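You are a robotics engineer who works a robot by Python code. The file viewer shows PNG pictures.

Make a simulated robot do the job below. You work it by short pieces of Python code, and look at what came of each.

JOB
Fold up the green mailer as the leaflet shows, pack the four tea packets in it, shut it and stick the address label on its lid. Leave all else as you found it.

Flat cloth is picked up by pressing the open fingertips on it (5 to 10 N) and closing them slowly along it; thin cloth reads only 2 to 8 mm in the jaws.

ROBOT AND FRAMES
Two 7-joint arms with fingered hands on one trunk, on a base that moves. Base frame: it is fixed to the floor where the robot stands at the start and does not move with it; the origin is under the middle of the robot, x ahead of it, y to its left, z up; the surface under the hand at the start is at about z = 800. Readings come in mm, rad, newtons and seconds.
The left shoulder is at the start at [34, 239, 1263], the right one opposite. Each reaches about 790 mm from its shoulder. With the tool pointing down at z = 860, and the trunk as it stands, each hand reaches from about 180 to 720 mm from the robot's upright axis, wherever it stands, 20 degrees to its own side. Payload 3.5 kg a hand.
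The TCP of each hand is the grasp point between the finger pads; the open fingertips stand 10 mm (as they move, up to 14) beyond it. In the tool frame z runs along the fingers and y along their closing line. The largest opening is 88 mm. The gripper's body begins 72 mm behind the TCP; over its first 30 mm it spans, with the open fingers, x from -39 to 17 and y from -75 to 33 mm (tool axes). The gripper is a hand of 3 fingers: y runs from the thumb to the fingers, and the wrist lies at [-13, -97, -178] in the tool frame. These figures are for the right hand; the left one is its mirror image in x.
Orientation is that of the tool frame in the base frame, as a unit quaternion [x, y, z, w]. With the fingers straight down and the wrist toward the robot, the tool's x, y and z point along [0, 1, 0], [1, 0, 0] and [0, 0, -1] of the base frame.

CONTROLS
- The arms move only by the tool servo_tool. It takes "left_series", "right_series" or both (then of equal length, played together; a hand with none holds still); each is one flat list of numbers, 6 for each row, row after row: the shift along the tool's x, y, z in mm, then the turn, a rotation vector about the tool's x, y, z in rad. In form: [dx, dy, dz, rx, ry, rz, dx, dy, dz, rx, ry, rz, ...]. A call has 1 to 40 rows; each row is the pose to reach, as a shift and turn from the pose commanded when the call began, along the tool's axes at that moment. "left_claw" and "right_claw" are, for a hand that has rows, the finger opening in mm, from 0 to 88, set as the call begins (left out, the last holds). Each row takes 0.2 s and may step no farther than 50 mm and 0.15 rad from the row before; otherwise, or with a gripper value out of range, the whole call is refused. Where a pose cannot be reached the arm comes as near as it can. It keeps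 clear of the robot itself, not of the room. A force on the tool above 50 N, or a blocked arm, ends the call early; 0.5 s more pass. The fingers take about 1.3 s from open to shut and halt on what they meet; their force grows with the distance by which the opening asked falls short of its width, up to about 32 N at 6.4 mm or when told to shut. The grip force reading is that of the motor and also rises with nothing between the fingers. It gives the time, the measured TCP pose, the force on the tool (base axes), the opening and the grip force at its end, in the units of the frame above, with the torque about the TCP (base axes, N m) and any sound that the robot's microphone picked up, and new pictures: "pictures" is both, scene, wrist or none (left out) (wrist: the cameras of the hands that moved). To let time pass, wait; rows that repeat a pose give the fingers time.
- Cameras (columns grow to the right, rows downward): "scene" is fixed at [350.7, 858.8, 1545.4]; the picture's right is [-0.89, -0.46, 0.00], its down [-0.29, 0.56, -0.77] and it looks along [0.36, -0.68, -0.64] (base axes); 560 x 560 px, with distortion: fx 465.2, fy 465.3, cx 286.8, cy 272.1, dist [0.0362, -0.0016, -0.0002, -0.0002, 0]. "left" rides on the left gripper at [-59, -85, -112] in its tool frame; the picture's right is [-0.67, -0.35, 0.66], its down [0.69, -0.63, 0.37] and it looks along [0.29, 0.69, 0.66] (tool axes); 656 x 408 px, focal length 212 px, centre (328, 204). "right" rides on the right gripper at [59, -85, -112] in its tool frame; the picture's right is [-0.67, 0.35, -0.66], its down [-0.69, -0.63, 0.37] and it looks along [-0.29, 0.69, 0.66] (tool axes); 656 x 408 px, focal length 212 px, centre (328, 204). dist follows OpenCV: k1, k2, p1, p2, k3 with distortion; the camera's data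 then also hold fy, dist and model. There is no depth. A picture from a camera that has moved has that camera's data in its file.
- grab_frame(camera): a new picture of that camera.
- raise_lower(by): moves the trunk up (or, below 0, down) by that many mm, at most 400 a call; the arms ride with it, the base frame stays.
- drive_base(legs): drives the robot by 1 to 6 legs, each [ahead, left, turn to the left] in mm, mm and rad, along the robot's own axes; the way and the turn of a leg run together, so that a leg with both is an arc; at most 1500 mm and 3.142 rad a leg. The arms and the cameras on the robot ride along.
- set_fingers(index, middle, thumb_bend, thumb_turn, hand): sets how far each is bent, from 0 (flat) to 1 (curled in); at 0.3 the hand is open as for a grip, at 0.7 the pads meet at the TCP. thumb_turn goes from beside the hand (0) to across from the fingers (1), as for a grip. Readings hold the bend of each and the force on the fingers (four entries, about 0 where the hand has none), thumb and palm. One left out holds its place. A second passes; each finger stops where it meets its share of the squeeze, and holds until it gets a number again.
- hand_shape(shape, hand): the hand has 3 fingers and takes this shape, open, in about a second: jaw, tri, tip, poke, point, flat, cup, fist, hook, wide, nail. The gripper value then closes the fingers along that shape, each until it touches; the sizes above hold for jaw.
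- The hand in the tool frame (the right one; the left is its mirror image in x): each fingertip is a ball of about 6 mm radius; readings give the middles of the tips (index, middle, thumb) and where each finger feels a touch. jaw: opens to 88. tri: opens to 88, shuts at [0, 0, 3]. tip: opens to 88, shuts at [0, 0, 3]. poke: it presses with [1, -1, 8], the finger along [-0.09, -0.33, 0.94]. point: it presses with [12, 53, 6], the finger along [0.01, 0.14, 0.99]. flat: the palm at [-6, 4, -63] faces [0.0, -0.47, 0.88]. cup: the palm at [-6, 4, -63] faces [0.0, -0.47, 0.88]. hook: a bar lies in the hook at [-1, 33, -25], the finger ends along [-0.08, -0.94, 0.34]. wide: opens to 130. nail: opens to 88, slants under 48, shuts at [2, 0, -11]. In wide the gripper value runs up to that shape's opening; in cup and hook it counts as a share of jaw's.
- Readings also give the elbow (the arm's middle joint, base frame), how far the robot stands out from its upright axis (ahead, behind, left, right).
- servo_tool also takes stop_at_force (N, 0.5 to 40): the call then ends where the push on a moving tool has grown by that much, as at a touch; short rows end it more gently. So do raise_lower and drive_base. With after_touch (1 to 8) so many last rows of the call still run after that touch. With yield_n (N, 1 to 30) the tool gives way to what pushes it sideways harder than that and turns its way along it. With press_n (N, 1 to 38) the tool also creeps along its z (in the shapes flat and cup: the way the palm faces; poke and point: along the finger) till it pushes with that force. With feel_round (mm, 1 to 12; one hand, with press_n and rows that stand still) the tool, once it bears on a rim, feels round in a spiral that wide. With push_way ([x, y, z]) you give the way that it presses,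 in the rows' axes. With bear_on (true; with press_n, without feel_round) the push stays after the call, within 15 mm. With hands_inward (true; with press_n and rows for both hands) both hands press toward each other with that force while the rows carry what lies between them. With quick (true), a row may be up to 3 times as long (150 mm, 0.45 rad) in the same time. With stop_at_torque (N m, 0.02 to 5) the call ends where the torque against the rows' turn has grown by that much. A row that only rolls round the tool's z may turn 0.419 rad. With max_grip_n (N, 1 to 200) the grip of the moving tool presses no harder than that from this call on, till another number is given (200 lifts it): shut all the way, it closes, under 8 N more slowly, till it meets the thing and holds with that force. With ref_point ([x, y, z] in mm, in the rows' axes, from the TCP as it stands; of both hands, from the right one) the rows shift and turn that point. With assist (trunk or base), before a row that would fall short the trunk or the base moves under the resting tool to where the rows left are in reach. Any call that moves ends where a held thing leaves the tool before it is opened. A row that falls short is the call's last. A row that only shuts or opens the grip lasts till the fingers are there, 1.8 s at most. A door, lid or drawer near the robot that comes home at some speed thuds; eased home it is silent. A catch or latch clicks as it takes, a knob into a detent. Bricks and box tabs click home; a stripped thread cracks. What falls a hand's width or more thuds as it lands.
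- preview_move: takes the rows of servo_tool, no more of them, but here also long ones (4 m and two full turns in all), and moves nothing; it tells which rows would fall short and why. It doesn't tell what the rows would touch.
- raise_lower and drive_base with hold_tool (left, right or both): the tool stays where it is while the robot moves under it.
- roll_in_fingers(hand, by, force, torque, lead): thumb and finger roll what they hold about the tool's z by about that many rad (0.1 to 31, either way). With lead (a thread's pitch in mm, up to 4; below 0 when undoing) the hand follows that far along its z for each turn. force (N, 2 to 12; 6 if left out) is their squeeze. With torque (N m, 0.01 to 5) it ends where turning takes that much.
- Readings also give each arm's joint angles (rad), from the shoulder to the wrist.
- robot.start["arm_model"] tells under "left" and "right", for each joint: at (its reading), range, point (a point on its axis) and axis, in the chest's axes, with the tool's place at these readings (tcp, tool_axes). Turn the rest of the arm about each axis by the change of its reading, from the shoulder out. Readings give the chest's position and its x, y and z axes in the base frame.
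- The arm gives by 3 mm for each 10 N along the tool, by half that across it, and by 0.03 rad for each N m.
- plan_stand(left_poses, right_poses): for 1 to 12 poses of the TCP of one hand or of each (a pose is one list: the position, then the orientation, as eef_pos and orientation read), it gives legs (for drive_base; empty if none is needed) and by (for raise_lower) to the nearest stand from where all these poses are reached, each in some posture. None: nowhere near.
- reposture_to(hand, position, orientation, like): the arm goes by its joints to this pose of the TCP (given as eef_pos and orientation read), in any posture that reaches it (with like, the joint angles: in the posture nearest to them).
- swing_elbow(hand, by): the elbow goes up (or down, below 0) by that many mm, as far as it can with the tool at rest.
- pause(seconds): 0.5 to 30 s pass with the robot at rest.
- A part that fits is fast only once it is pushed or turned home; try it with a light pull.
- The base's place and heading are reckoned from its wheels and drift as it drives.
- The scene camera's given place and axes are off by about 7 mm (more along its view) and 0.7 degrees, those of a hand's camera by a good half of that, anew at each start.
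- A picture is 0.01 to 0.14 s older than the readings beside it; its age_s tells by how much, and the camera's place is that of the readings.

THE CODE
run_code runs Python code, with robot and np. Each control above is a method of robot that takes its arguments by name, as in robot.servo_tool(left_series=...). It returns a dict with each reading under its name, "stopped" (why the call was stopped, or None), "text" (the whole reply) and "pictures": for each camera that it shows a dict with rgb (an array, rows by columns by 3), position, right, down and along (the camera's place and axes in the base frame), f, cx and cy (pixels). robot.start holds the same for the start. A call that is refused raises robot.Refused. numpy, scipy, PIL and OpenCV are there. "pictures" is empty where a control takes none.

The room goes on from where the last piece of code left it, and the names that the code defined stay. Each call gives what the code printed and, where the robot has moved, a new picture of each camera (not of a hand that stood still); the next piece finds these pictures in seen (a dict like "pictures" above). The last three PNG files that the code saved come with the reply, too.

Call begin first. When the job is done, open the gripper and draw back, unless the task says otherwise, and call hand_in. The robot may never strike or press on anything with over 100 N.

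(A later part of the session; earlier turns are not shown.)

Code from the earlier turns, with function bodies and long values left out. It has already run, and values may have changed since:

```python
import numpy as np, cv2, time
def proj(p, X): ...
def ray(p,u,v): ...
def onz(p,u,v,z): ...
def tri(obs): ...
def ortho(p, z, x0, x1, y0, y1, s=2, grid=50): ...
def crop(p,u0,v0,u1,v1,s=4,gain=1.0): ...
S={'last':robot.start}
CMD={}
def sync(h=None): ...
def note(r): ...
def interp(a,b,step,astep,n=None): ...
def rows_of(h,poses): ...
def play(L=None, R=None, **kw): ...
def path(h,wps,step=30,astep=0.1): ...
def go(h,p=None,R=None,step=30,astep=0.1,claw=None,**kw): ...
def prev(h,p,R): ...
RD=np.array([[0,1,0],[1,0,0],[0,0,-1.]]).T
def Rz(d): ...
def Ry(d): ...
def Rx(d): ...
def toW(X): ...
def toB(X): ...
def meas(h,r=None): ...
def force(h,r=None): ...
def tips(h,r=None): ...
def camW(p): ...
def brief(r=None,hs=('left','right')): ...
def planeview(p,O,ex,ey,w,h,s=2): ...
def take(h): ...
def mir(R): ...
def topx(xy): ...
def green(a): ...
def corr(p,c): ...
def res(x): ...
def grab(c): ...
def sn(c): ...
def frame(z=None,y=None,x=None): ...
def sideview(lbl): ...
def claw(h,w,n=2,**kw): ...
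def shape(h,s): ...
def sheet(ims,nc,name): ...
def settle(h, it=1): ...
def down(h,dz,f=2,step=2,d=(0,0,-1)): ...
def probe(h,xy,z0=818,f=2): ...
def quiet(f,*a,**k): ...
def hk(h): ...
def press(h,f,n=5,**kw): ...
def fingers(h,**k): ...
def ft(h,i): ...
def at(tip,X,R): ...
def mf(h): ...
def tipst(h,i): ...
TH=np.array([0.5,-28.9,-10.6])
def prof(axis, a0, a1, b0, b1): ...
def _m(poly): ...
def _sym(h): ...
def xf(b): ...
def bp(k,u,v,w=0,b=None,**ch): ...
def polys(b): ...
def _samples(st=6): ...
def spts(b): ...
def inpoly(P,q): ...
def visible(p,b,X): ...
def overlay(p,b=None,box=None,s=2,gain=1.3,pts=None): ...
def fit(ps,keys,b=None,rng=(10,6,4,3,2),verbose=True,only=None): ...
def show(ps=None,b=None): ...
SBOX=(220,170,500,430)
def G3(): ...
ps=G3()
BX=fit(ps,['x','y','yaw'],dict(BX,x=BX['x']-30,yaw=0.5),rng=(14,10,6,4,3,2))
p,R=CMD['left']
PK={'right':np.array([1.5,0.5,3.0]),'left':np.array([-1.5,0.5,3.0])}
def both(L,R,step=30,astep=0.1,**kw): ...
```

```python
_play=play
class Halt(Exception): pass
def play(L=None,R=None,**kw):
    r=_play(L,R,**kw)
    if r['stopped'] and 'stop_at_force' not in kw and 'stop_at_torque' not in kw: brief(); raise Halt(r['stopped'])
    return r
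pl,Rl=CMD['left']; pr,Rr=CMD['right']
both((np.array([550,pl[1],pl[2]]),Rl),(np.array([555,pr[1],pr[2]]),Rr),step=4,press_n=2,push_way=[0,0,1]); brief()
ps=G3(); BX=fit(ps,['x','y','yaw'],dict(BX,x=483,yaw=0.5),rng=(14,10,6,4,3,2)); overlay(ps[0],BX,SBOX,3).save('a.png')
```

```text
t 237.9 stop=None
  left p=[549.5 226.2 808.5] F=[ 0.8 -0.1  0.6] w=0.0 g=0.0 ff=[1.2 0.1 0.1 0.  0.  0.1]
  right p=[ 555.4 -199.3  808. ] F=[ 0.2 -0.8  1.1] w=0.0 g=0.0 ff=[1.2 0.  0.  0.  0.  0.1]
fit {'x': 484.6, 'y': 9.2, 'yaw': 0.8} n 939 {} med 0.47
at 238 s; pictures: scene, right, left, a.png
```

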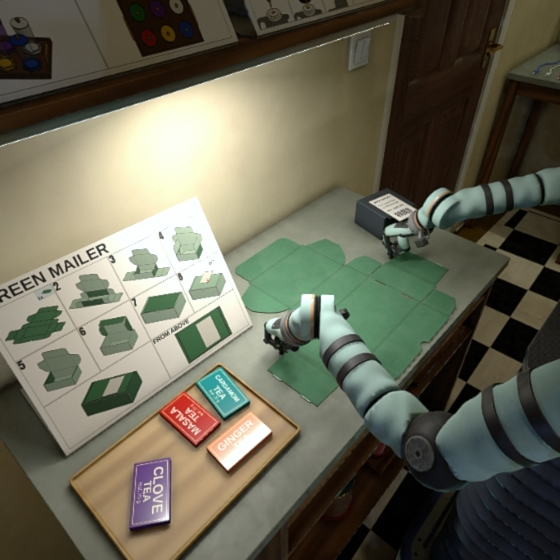

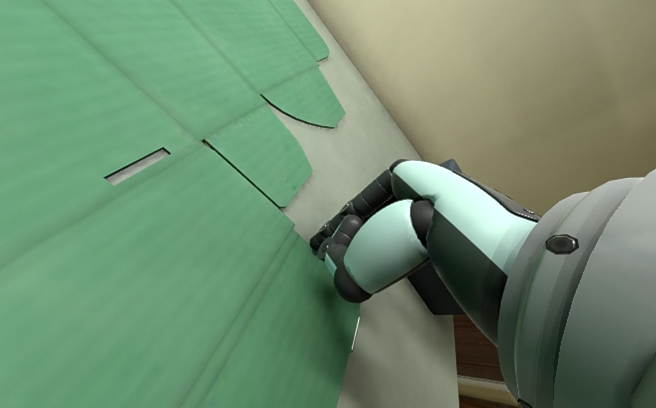

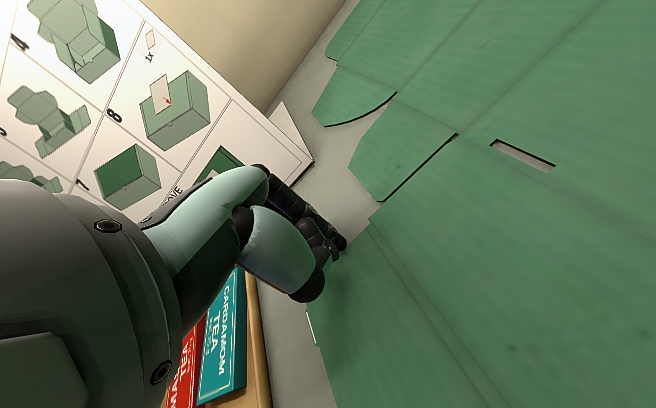

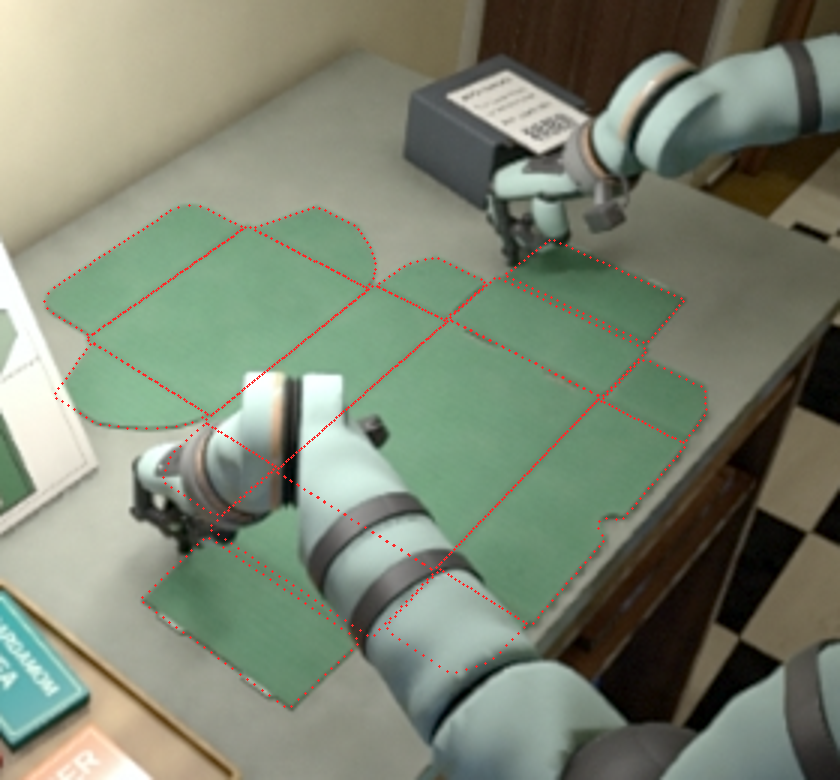

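```python
pl,Rl=CMD['left']; pr,Rr=CMD['right']
both((np.array([512,pl[1],pl[2]]),Rl),(np.array([513,pr[1],pr[2]]),Rr),step=4,press_n=2,push_way=[0,0,1]); brief()
both((CMD['left'][0]+[5,0,12],Rl),(CMD['right'][0]+[5,0,12],Rr))
both((np.array([450,200,930.]),RD),(np.array([450,-200,930.]),RD))
shape('left','jaw'); shape('right','jaw')
ps=G3(); BX=fit(ps,['x','y','yaw'],dict(BX,x=445,yaw=0),rng=(14,10,6,4,3,2)); overlay(ps[0],BX,SBOX,3).save('a.png'); print(S['last']['text'])
```

```text
t 240.6 stop=None
  left p=[513.1 227.1 807.9] F=[0.8 0.2 3.9] w=0.0 g=0.1 ff=[4.2 0.1 0.  0.  0.  0.1]
  right p=[ 513.2 -200.2  808. ] F=[ 0.7 -0.6  0.3] w=0.0 g=0.1 ff=[0.5 0.  0.  0.  0.  0. ]
fit {'x': 443.9, 'y': 10.0, 'yaw': -0.2} n 1483 {} med 0.39
t: 245.2
left_eef_pos: [545.2, 307.1, 930.3]
left_orientation: [0.795, 0.607, -0.002, -0.003]
left_wrist_force: [1.2, -0.3, 0.1]
left_wrist_torque: [-0.01, -0.06, 0.02]
left_gripper_width: 86.3
left_finger_force: 0.2
left_shape: jaw
left_bend: [0.31, 0.3, 0.3, 0.97]
left_finger forces: [0.0, 0.1, 0.0, 0.0, 0.1, 0.1]
left_fingertips: [[-5.0, 47.6, 3.0], [8.9, 50.3, 3.0], [-0.4, -49.6, 0.7]]
left_joint angles: [0.274, 0.36, -0.278, 2.037, 0.757, -1.868, 1.058]
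left_elbow: [267.3, 523.7, 986.8]
right_eef_pos: [437.5, -76.1, 931.3]
right_orientation: [0.795, 0.607, 0.0, 0.001]
right_wrist_force: [0.5, -0.1, 0.5]
right_wrist_torque: [-0.01, 0.0, 0.0]
right_gripper_width: 80.9
right_finger_force: 0.1
right_shape: jaw
right_bend: [0.31, 0.33, 0.35, 0.98]
right_finger forces: [0.0, 0.0, 0.0, 0.0, 0.0, 0.0]
right_fingertips: [[4.0, 49.2, 2.3], [-8.7, 46.3, 3.9], [-0.4, -46.9, 2.0]]
right_joint angles: [0.579, 0.923, -0.824, 2.079, 0.909, -1.587, 1.583]
right_elbow: [121.9, -249.4, 1105.8]
trunk travel left (down, up): [-334.0, 121.0]
robot x, y, heading: [57.7, 234.7, -0.261]
stands out: [515.0, 261.0, 400.0, 523.0]
chest position: [45.0, 237.8, 1258.9]
chest axes: [[0.965, -0.2587, -0.0423], [0.2589, 0.9659, 0.0003], [0.0408, -0.0113, 0.9991]]
at 245 s; pictures: scene, right, left, a.png
```

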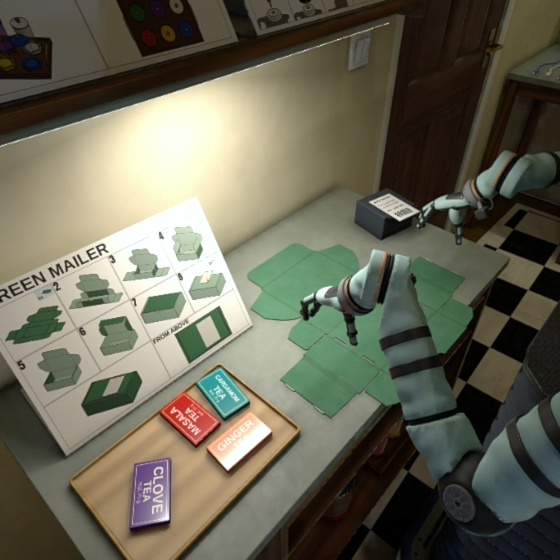

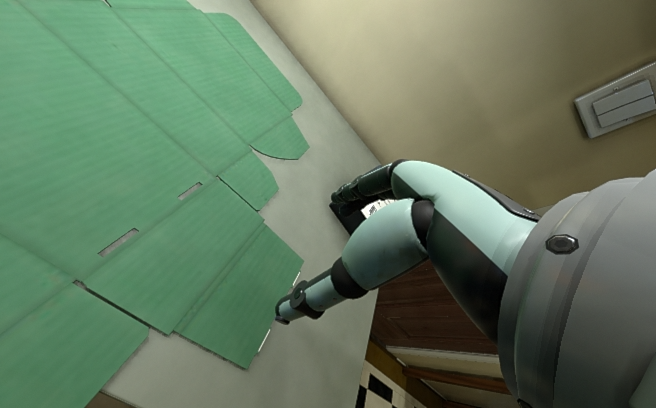

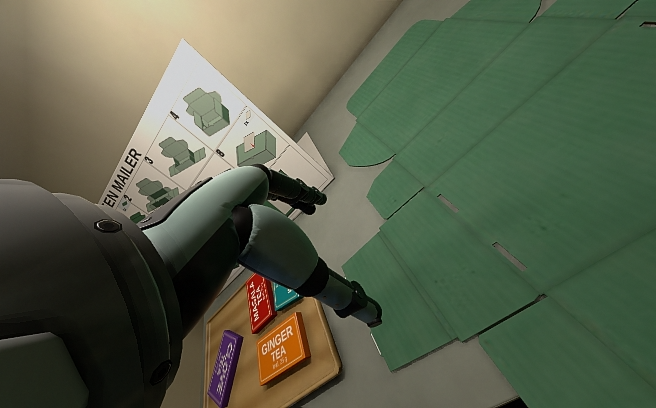

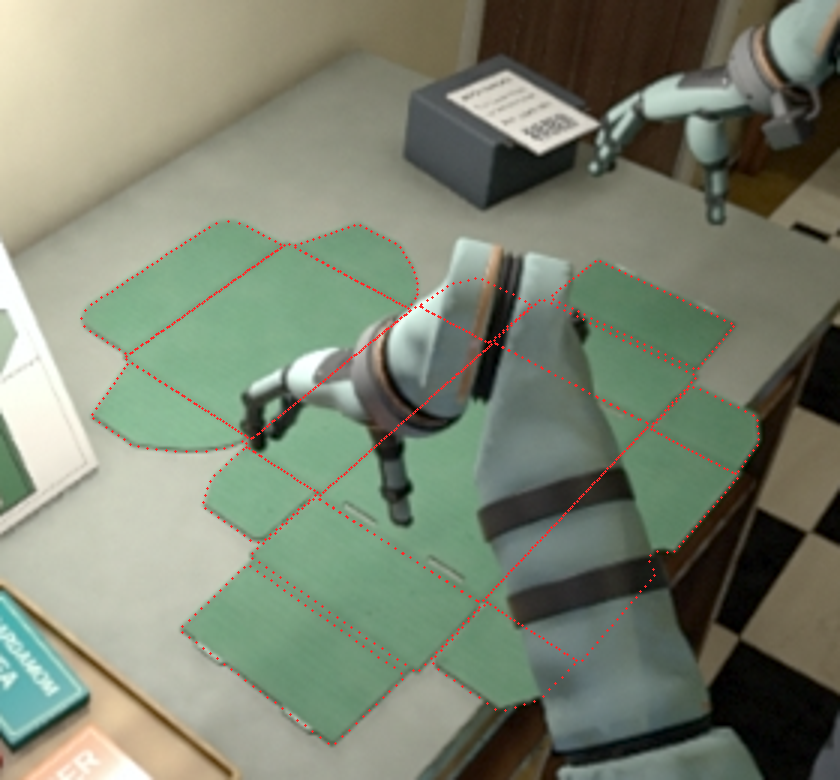

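```python
def drive(legs,**k):
    r=note(robot.drive_base(legs=legs,**k)); sync(); print('base',toW([*r['robot x, y, heading'][:2],0]),np.degrees(r['robot x, y, heading'][2])+15.3,r['stopped']); return r
drive([[-70,0,0]])
both((np.array([450,200,930.]),RD),(np.array([450,-200,930.]),RD))
ps=G3(); 
for p in ps: fit([p],['x','y','yaw'])
BX=fit(ps[1:],['x','y','yaw'])
shape('right','nail'); claw('right',45)
for i in range(3): fingers('right',index=0.03,middle=0.03)
go('left',[465,60,860],Rz(-60)@RD); settle('left'); go('left',[465,60,818]); quiet(down,'left',14,2,1); press('left',10)
Rf=Ry(-22)@RD
print(prev('right',*at(TH,[280,-50,780],Rf)))
go('right',*at(TH,[280,-60,860],Rf)); settle('right')
go('right',*at(TH,[280,-55,785],Rf),step=15); go('right',*at(TH,[311,-55,785],Rf),step=8); brief(); print(tips('right'))
```

```text
base [-73.7  -0.4   0. ] 0.403097326598596 None
fit {'x': 443.8, 'y': 9.7, 'yaw': -0.1} n 539 {} med 0.42
fit {'x': 444.0, 'y': 11.4, 'yaw': -0.5} n 523 {} med 0.34
fit {'x': 444.2, 'y': 9.9, 'yaw': -0.1} n 390 {} med 0.23
fit {'x': 444.5, 'y': 10.4, 'yaw': -0.3} n 914 {} med 0.40
every row is in reach
right fingertips at the last pose, as now bent (base frame): [[415.0, 96.0, 828.0], [418.0, 76.0, 826.0], [318.0, 113.0, 782.0]]
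  !! right off by 6.7 mm 0.007 rad
  !! right off by 6.1 mm 0.008 rad
  !! right off by 6.4 mm 0.008 rad
t 269.7 stop=None
  left p=[464.6  59.6 810.7] F=[-0.9 -0.   9.5] w=81.0 g=0.0 ff=[0.  9.1 0.1 0.  0.2 0. ]
  right p=[338.4 -55.1 791.5] F=[0.5 0.  0.8] w=93.4 g=0.0 ff=[0.1 0.  0.1 0.1 0.  0.1]
[[405.5 -45.3 838.2]
 [412.6 -63.5 835.4]
 [308.2 -54.6 791.1]]
at 270 s; pictures: scene, right, left
```

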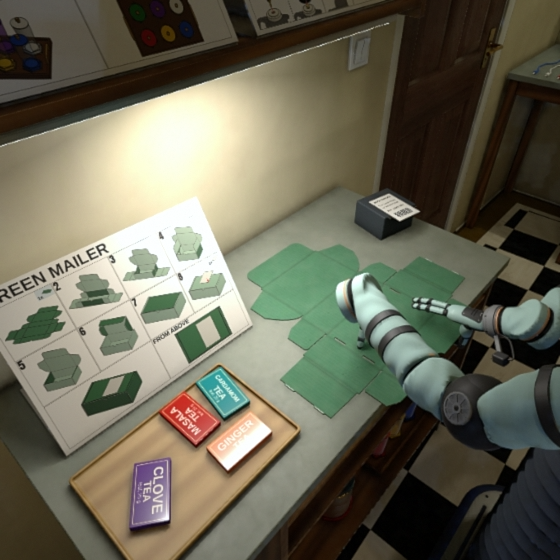

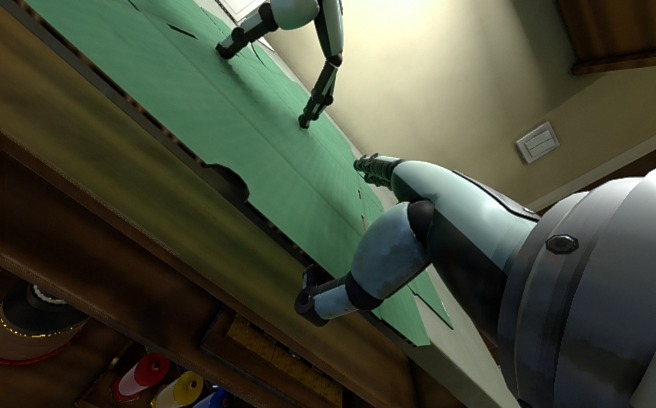

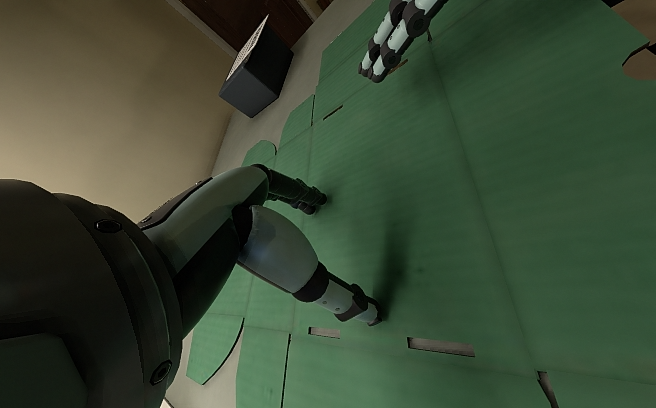

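```python
def settle(h):
    tgt=CMD[h]; note(robot.pause(seconds=0.5)); sync(h); return go(h,tgt[0],tgt[1])
note(robot.pause(seconds=0.5)); sync('right'); print(CMD['right'][0])
def arcF(a,r=64,y=-65,off=7): return bp('F',-69.2-r,y,-off,F=a)
for a in [0,10,20,35,50,65,80,95]:
    go('right',*at(TH,arcF(a),Rf),step=6); print(a,arcF(a),end=' '); tipst('right',2)
ps=G3(); b=fit(ps,['x','y','yaw','F'],dict(BX,F=95)); show(ps,b)
```

```text
[338.2 -55.1 791.5]
0 [311.  -53.9 794.2] right tip [313.  -56.4 793.6] F [-0.2 -0.2  0.1] ff [0.0, 0.0, 0.0, 0.0, 0.0, 0.0] []
10 [310.7 -53.9 805.4] right tip [312.  -55.  803.5] F [ 0.2  0.2 -1.3] ff [0.0, 0.0, 0.0, 0.0, 1.6, 0.0] [('right_touch', [None, None, [-0.2, -28.4, -16.9]])]
20 [312.4 -53.9 816.5] right tip [314.1 -56.5 816.2] F [-1.3 -0.5 -2.2] ff [0.0, 0.0, 0.0, 0.0, 2.8, 0.1] [('right_touch', [None, None, [-0.4, -27.9, -15.5]])]
35 [318.5 -53.9 832.2] right tip [318.6 -56.5 830.2] F [-3.9 -1.4 -3.1] ff [0.0, 0.0, 0.0, 0.0, 4.4, 0.1] [('right_touch', [None, None, [0.6, -28.3, -14.8]])]
50 [328.5 -54.  845.7] right tip [329.1 -56.1 844.9] F [-3.4 -2.8 -3. ] ff [0.0, 0.0, 0.0, 0.1, 4.5, 0.0] [('right_touch', [None, None, [0.0, -26.7, -13.6]])]
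65 [341.6 -54.1 856.2] right tip [341.7 -56.7 853.2] F [-4.3 -3.7 -2.6] ff [0.1, 0.0, 0.0, 0.1, 4.9, 0.0] [('right_touch', [None, None, [-0.7, -27.4, -12.1]])]
80 [356.9 -54.1 863. ] right tip [358.2 -56.6 862.5] F [-3.1 -3.1 -2.7] ff [0.0, 0.1, 0.0, 0.0, 4.5, 0.0] [('right_touch', [None, None, [-1.4, -26.2, -11.0]])]
95 [373.6 -54.2 865.6] right tip [375.4 -56.8 865.4] F [-3.3 -3.  -2.4] ff [0.1, 0.0, 0.0, 0.0, 4.1, 0.1] [('right_touch', [None, None, [-0.4, -26.2, -10.3]])]
fit {'x': 460.6, 'y': 2.2, 'yaw': 5.7, 'F': 83.0} n 1567 {'F': 160} med 0.46
at 285 s; pictures: scene, right, left, a.png, b.png, c.png
```

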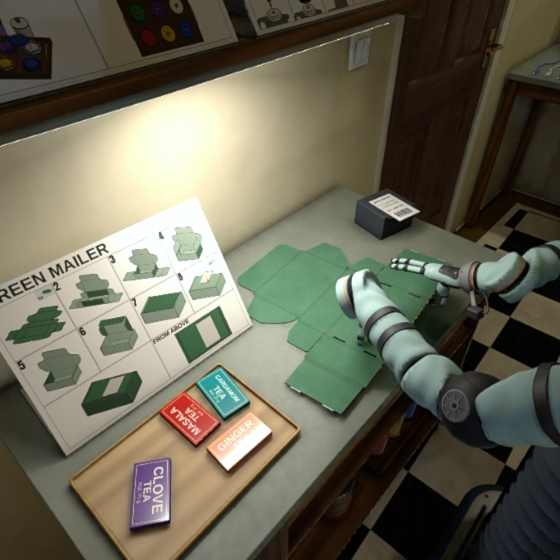

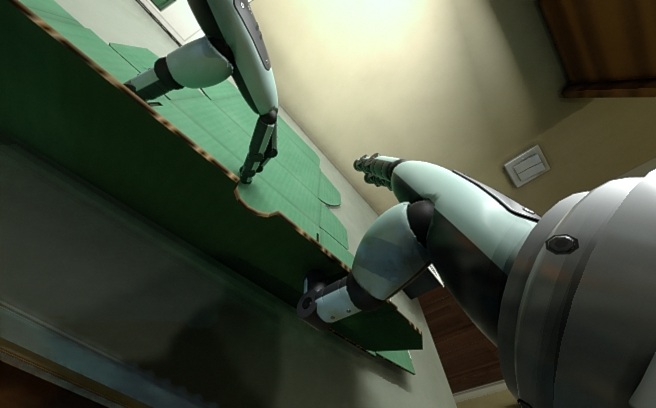

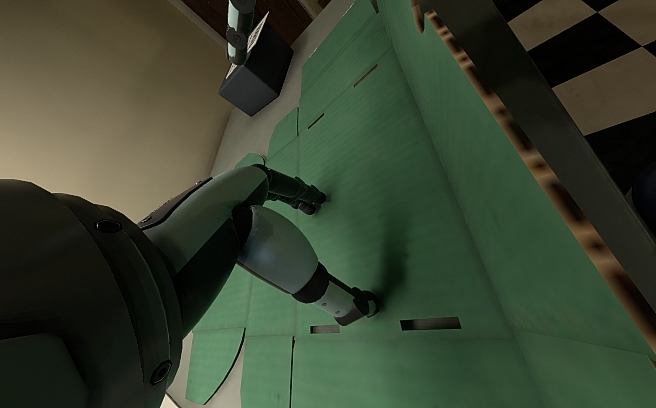

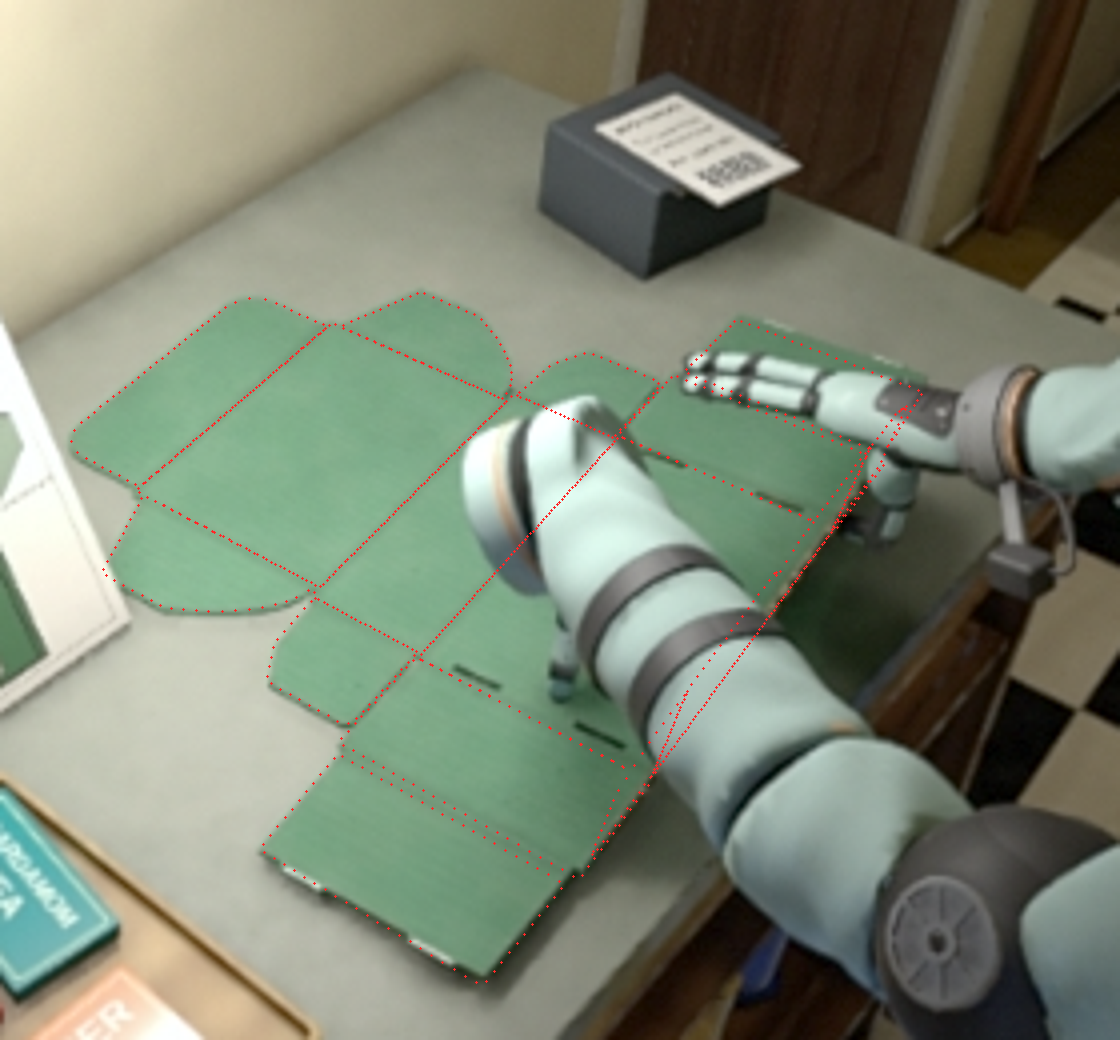

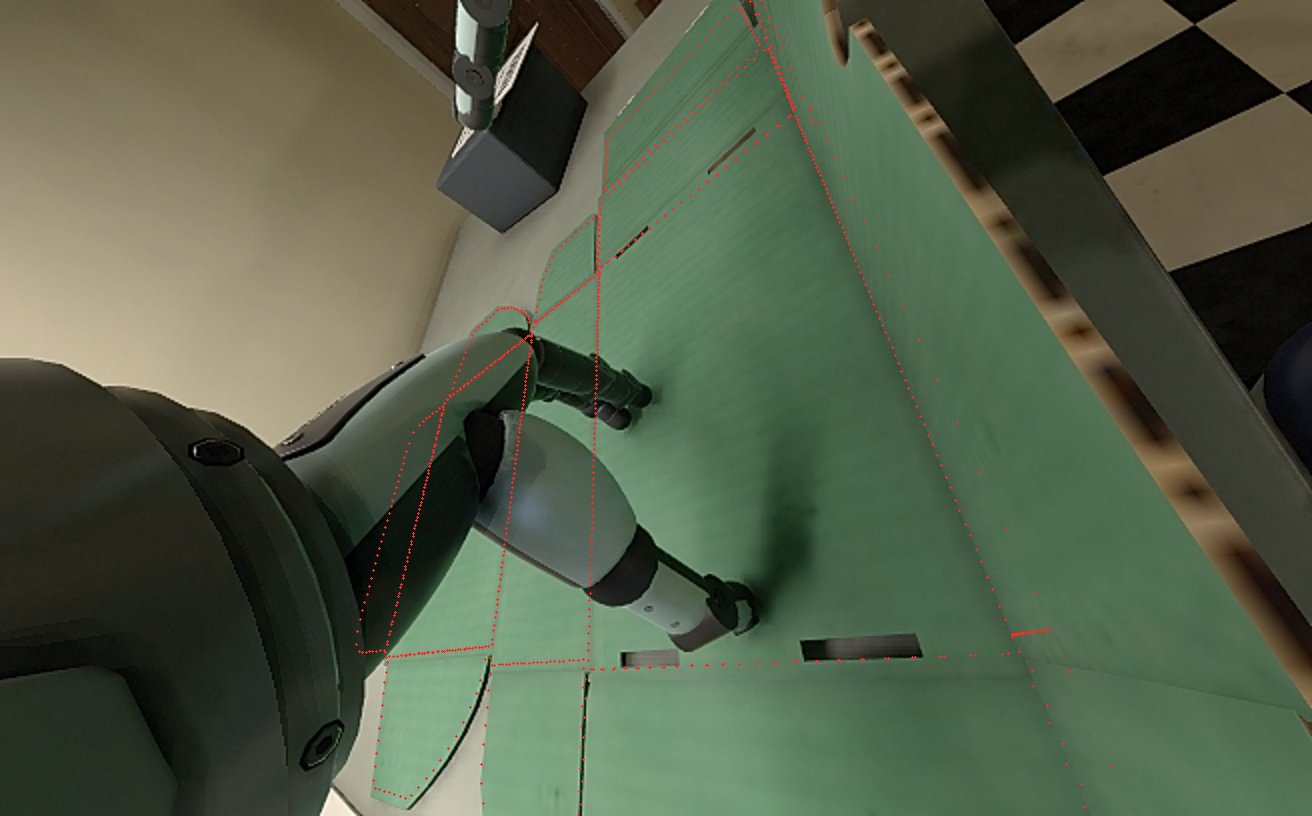

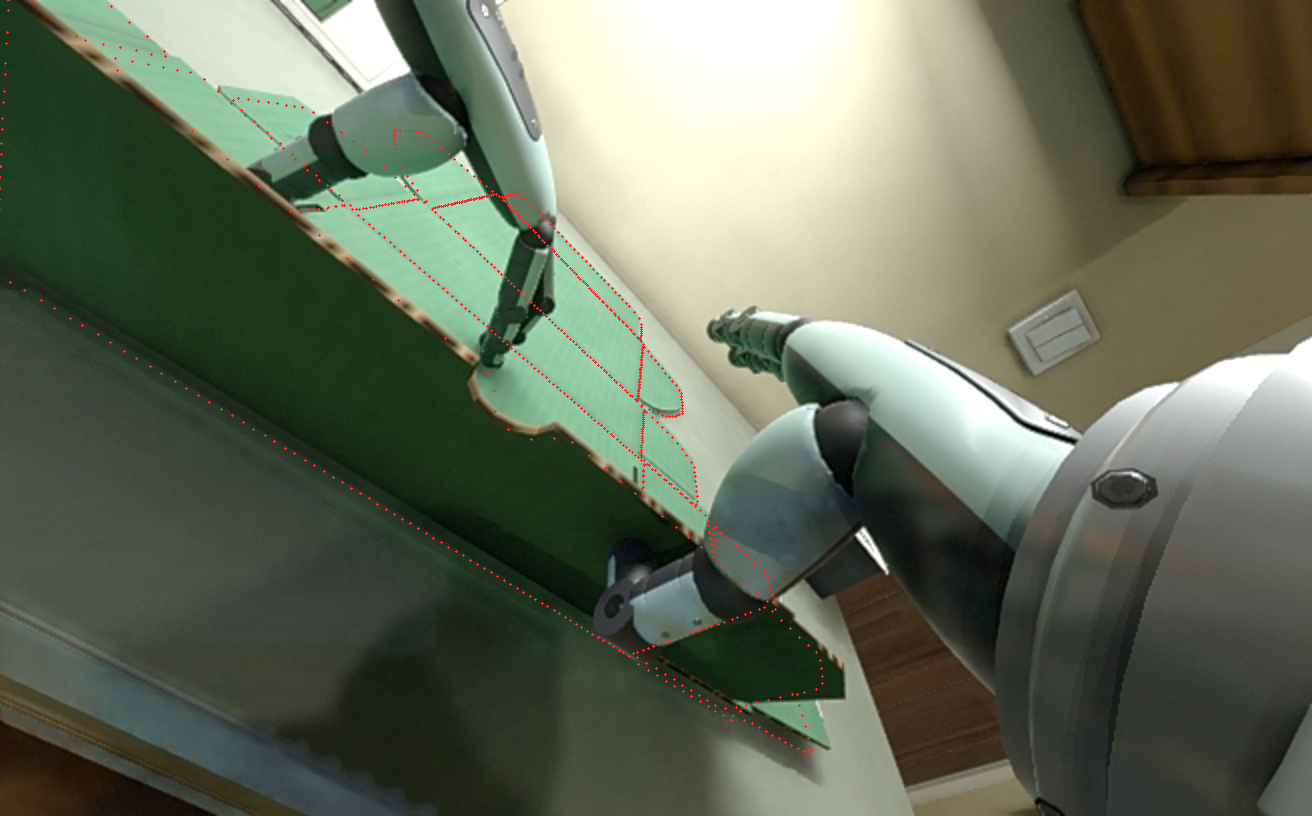

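```python
brief(); print(tips('left'),S['last']['left_fingertips'])
b=fit(ps,['x','y','z','yaw','pitch','roll','F','B'],b)
sync('left'); press('left',24,8); brief(); print(tips('left'),S['last']['left_fingertips'])
ps=G3(); b=fit(ps,['x','y','z','yaw','pitch','roll','F','B'],b); show(ps,b)
```

```text
t 284.5 stop=None
  left p=[466.1  60.1 815.8] F=[3.7 0.5 9.2] w=75.8 g=0.1 ff=[0.  4.  0.  0.  5.3 0.1]
  right p=[408.2 -56.5 867. ] F=[-2.3 -1.9 -2.6] w=94.9 g=1.7 ff=[0.1 0.  0.  0.  4.1 0.1]
[[486.4  14.8 813.7]
 [498.   21.8 812.5]
 [442.1  99.3 816.8]] [[-5.1, 49.4, 2.0], [8.5, 49.2, 3.3], [-1.1, -45.9, -1.0]]
fit {'x': 459.3, 'y': 5.1, 'z': 806.0, 'yaw': 5.7, 'pitch': 2.9, 'roll': -0.8, 'F': 72.3, 'B': 3.0} n 1700 {'F': 182, 'B': 170} med 0.43
t 288.8 stop=None
  left p=[466.   59.1 810.7] F=[-2.   2.6 26.4] w=76.5 g=0.1 ff=[ 0.  20.   0.   0.1  6.3  0.1]
  right p=[405.3 -54.8 867.1] F=[-1.4 -0.5 -2.3] w=94.6 g=1.3 ff=[0.1 0.1 0.1 0.  2.1 0. ]
[[486.4  13.8 809.8]
 [498.4  21.5 809.3]
 [442.5  97.6 808.2]] [[-5.1, 49.4, 2.0], [9.1, 48.7, 2.6], [-1.0, -45.2, 1.4]]
fit {'x': 458.4, 'y': 6.7, 'z': 802.3, 'yaw': 6.2, 'pitch': -0.3, 'roll': 0.1, 'F': 77.8, 'B': -0.5} n 1673 {'F': 174, 'B': 150} med 0.43
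at 289 s; pictures: scene, left, a.png, b.png, c.png
```

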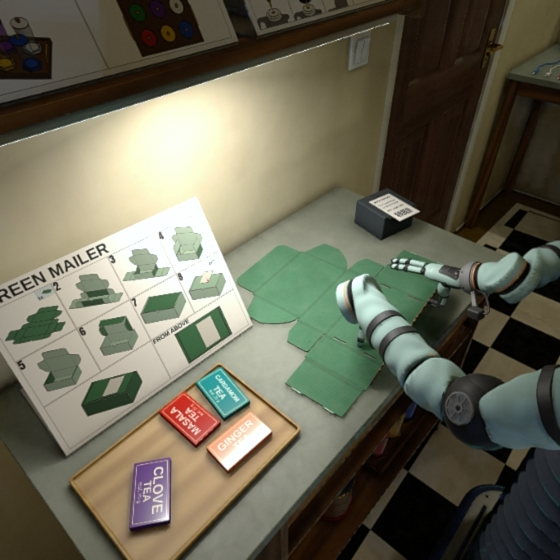

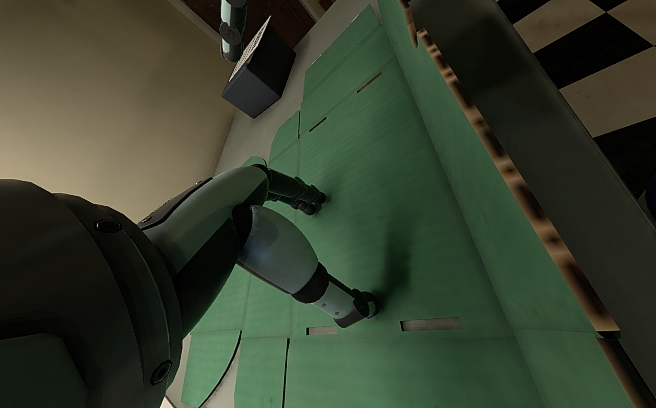

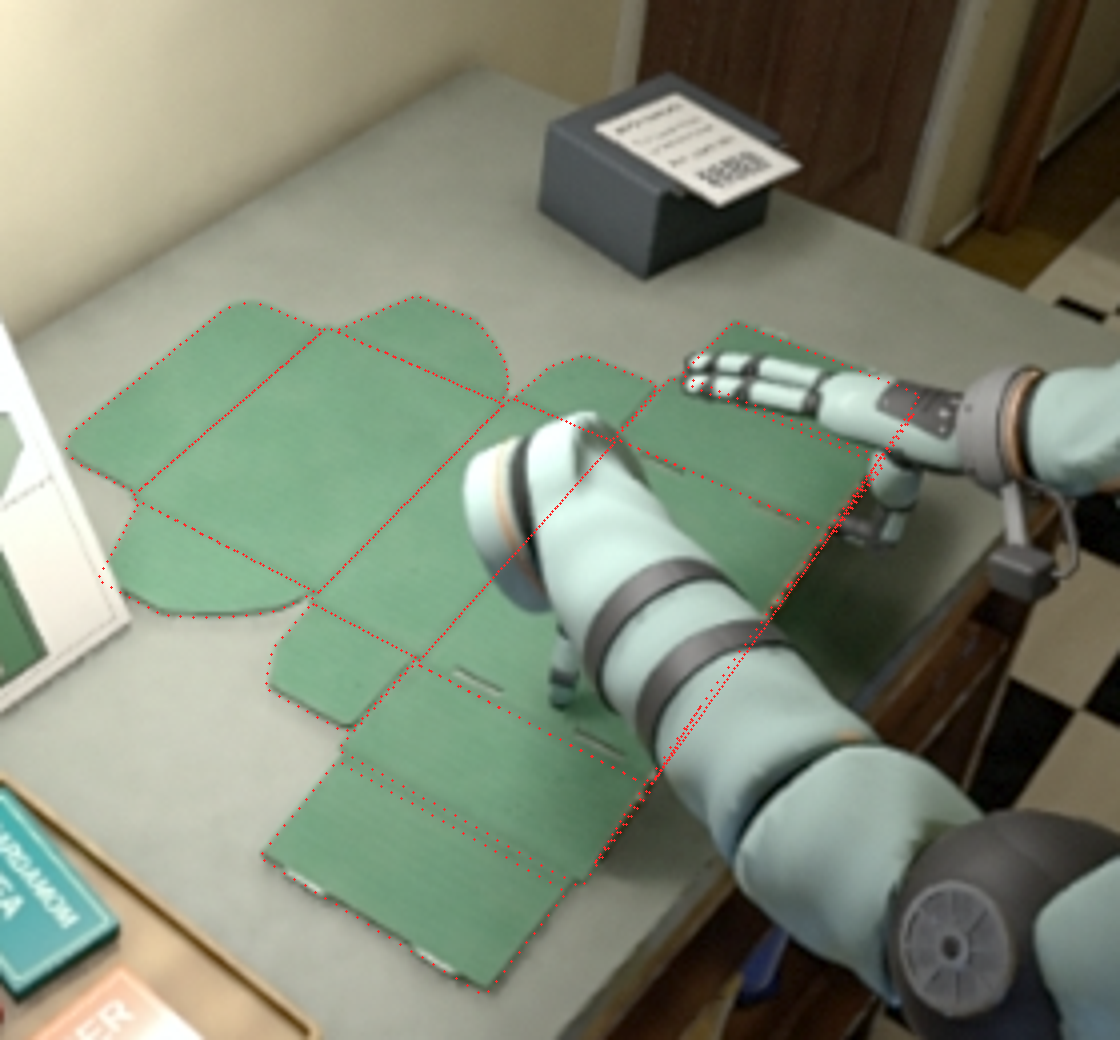

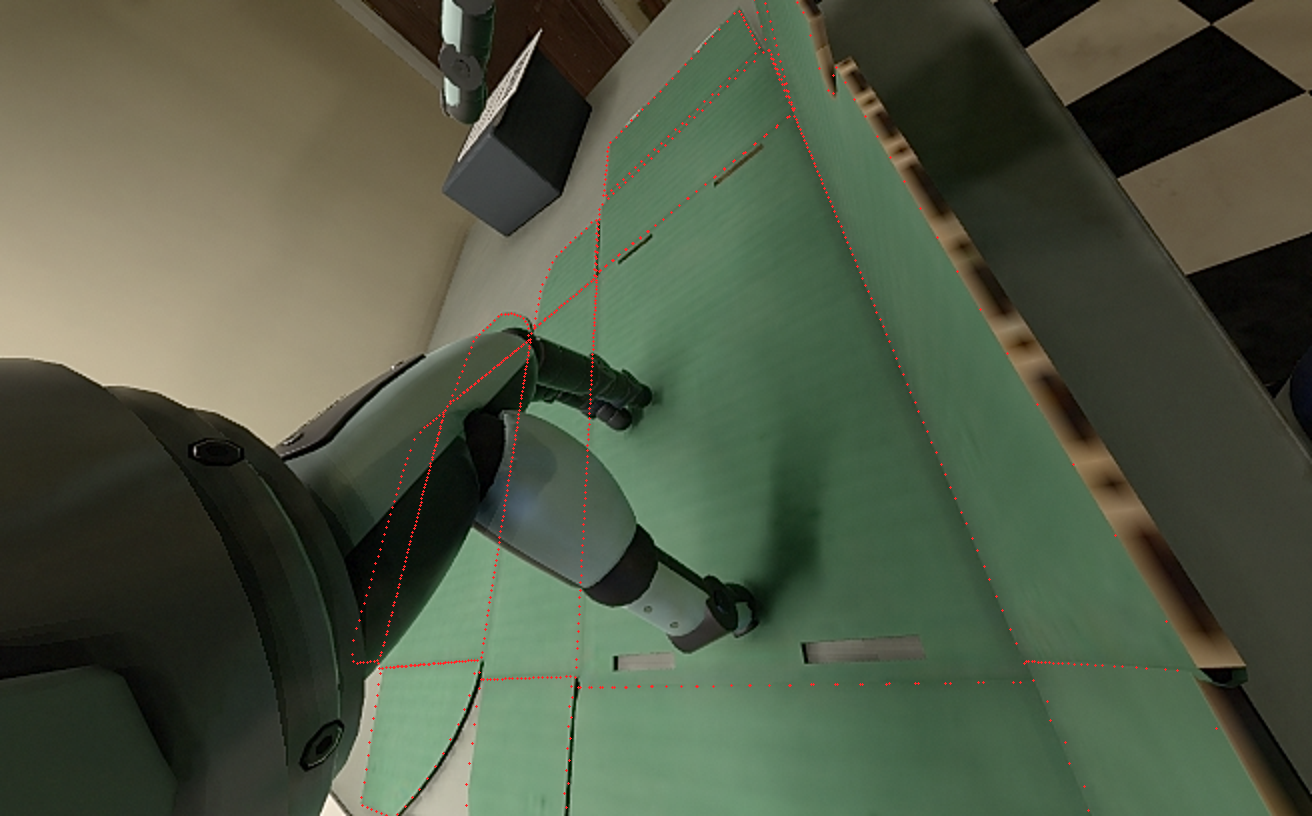

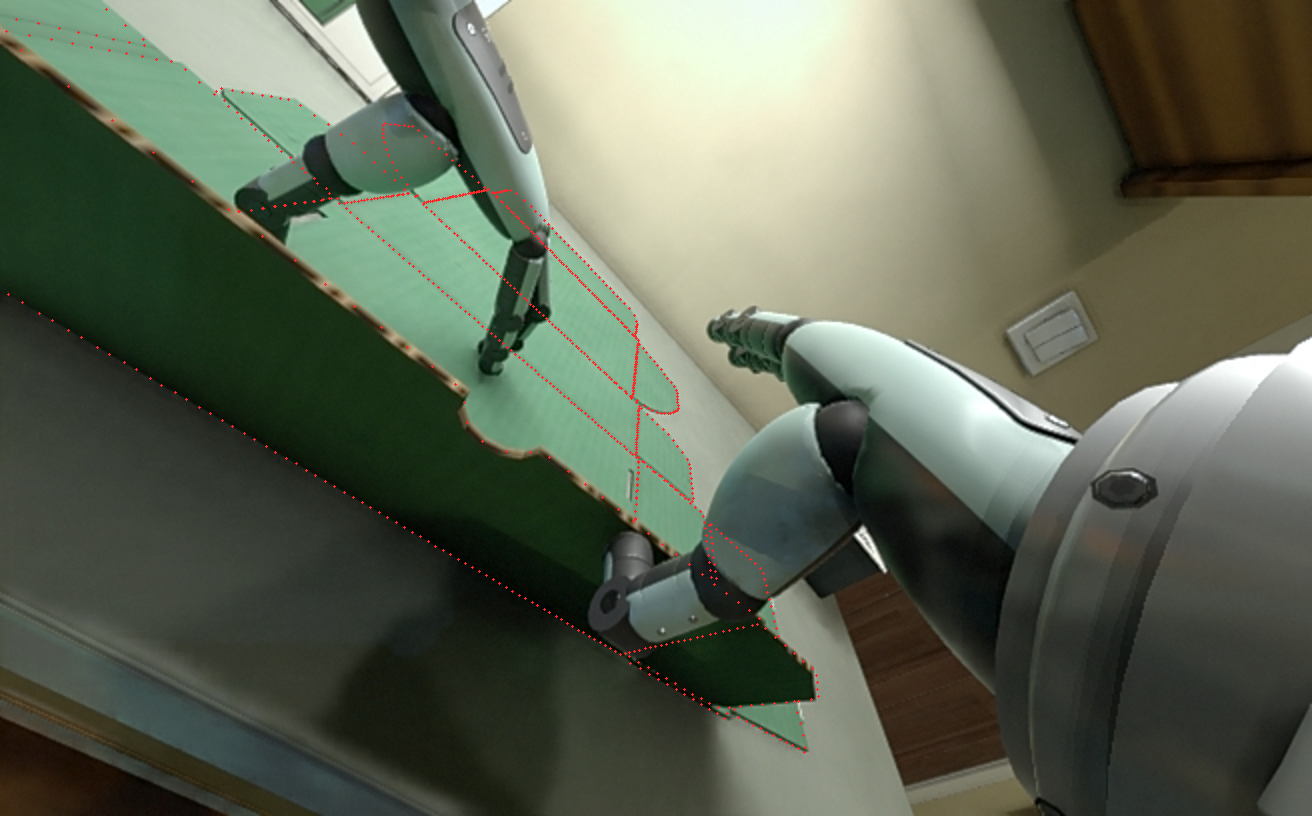

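```python
BX=dict(b,z=801.5,pitch=0,roll=0,B=0)
sync('right')
for a in [80,92,104,116]:
    go('right',*at(TH,arcF(a,r=61,y=-52),Rf),step=5); print(a,end=' '); tipst('right',2)
ps=G3(); b=fit(ps,['x','y','yaw','F'],dict(BX,F=114))
for a in [104,92,80,65]:
    go('right',*at(TH,arcF(a,r=61,y=-52),Rf),step=5); print(a,end=' '); tipst('right',2)
ps=G3(); b=fit(ps,['x','y','yaw','F'],dict(b,F=85),rng=(25,16,10,6,4,3)); show(ps[1:],b)
```

```text
80 right tip [376.5 -54.9 861. ] F [-2.7  0.1  1.1] ff [0.0, 0.1, 0.1, 0.1, 2.4, 0.0] [('right_touch', [None, None, [1.6, -24.4, -9.5]])]
92 right tip [389.4 -53.6 863.9] F [-3.1 -0.1 -0.3] ff [0.0, 0.1, 0.0, 0.1, 3.1, 0.0] [('right_touch', [None, None, [-0.3, -26.6, -6.2]])]
104 right tip [402.5 -52.8 862. ] F [-3.4 -0.4 -0.4] ff [0.1, 0.1, 0.0, 0.1, 3.3, 0.0] [('right_touch', [None, None, [-1.3, -27.4, -4.4]])]
116 right tip [414.7 -51.1 858.8] F [-3.9 -0.6  0.3] ff [0.0, 0.0, 0.1, 0.0, 3.6, 0.1] [('right_touch', [None, None, [-2.9, -26.7, -3.7]])]
fit {'x': 457.6, 'y': 5.9, 'yaw': 6.0, 'F': 117.5} n 1566 {'F': 212} med 0.47
104 right tip [402.8 -52.5 862.7] F [-1.9 -0.3  0.8] ff [0.0, 0.0, 0.0, 0.0, 1.9, 0.0] [('right_touch', [None, None, [-1.4, -26.3, -2.9]])]
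92 right tip [391.  -53.4 862.9] F [-0.9 -0.2  0. ] ff [0.0, 0.0, 0.0, 0.0, 0.7, 0.0] [('right_touch', [None, None, [0.1, -24.4, -5.8]])]
80 right tip [380.3 -55.5 860.2] F [0.2 0.2 0.4] ff [0.0, 0.0, 0.0, 0.0, 0.1, 0.0] []
65 right tip [364.5 -57.4 854.3] F [-0.   0.2 -0.3] ff [0.0, 0.1, 0.0, 0.0, 0.0, 0.1] []
fit {'x': 460.5, 'y': 6.3, 'yaw': 6.1, 'F': 78.7} n 1698 {'F': 159} med 0.52
at 304 s; pictures: scene, right, a.png, b.png
```

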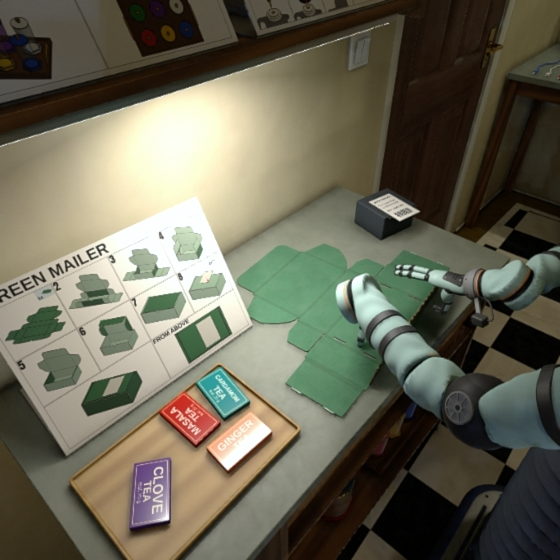

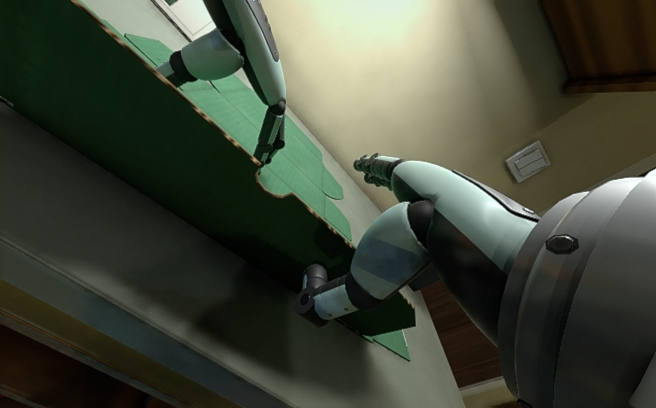

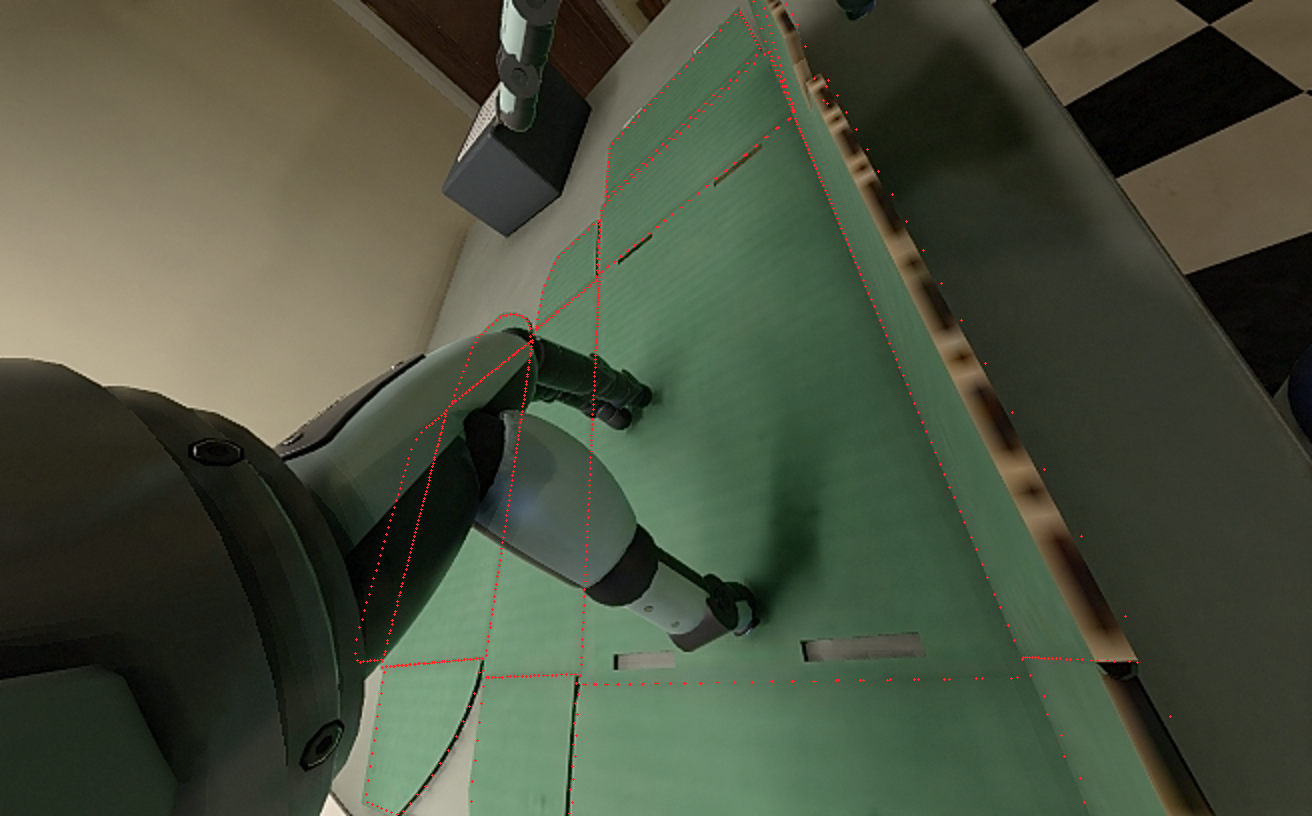

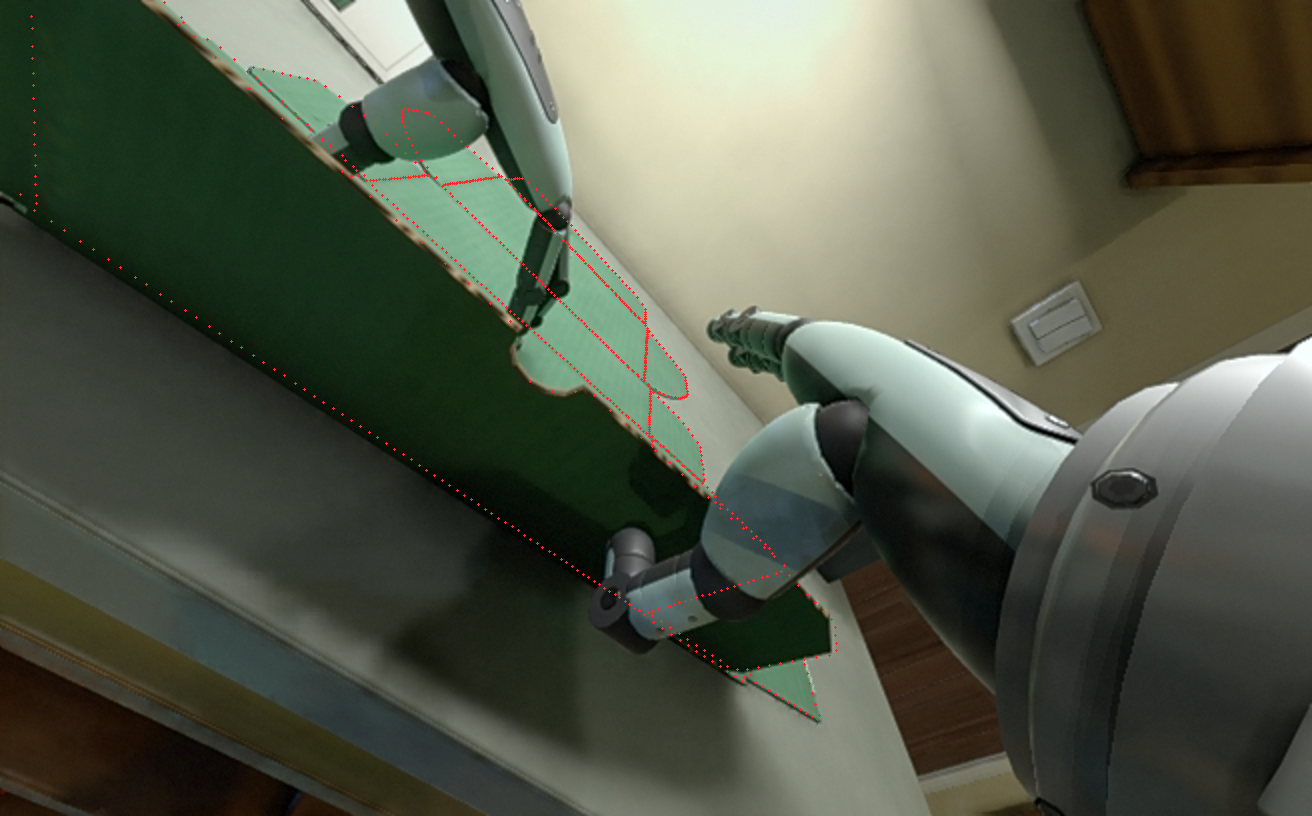

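```python
def arcpath(f,a0,a1,da=4): return [f(a) for a in np.linspace(a0,a1,max(2,int(abs(a1-a0)/da)+1))]
play(R=arcpath(lambda a:at(TH,arcF(a,r=61,y=-52),Rf),65,127)); tipst('right',2)
ps=G3(); b=fit(ps,['x','y','yaw','F'],dict(BX,F=126))
play(R=arcpath(lambda a:at(TH,arcF(a,r=61,y=-52),Rf),127,70,6))
go('right',[400,-150,930],RD)
ps=G3(); b=fit(ps,['x','y','yaw','F'],dict(BX,F=90),rng=(16,10,6,4,3)); show(ps[1:],b)
```

```text
right tip [425.9 -51.6 854.9] F [-4.   0.   1.3] ff [0.0, 0.0, 0.1, 0.0, 3.9, 0.1] [('right_touch', [None, None, [-2.7, -27.3, -4.4]])]
fit {'x': 458.7, 'y': 5.7, 'yaw': 6.3, 'F': 129.6} n 1547 {'F': 210} med 0.38
fit {'x': 458.5, 'y': 5.5, 'yaw': 6.3, 'F': 94.2} n 1793 {'F': 189} med 0.51
at 316 s; pictures: scene, right, a.png, b.png
```

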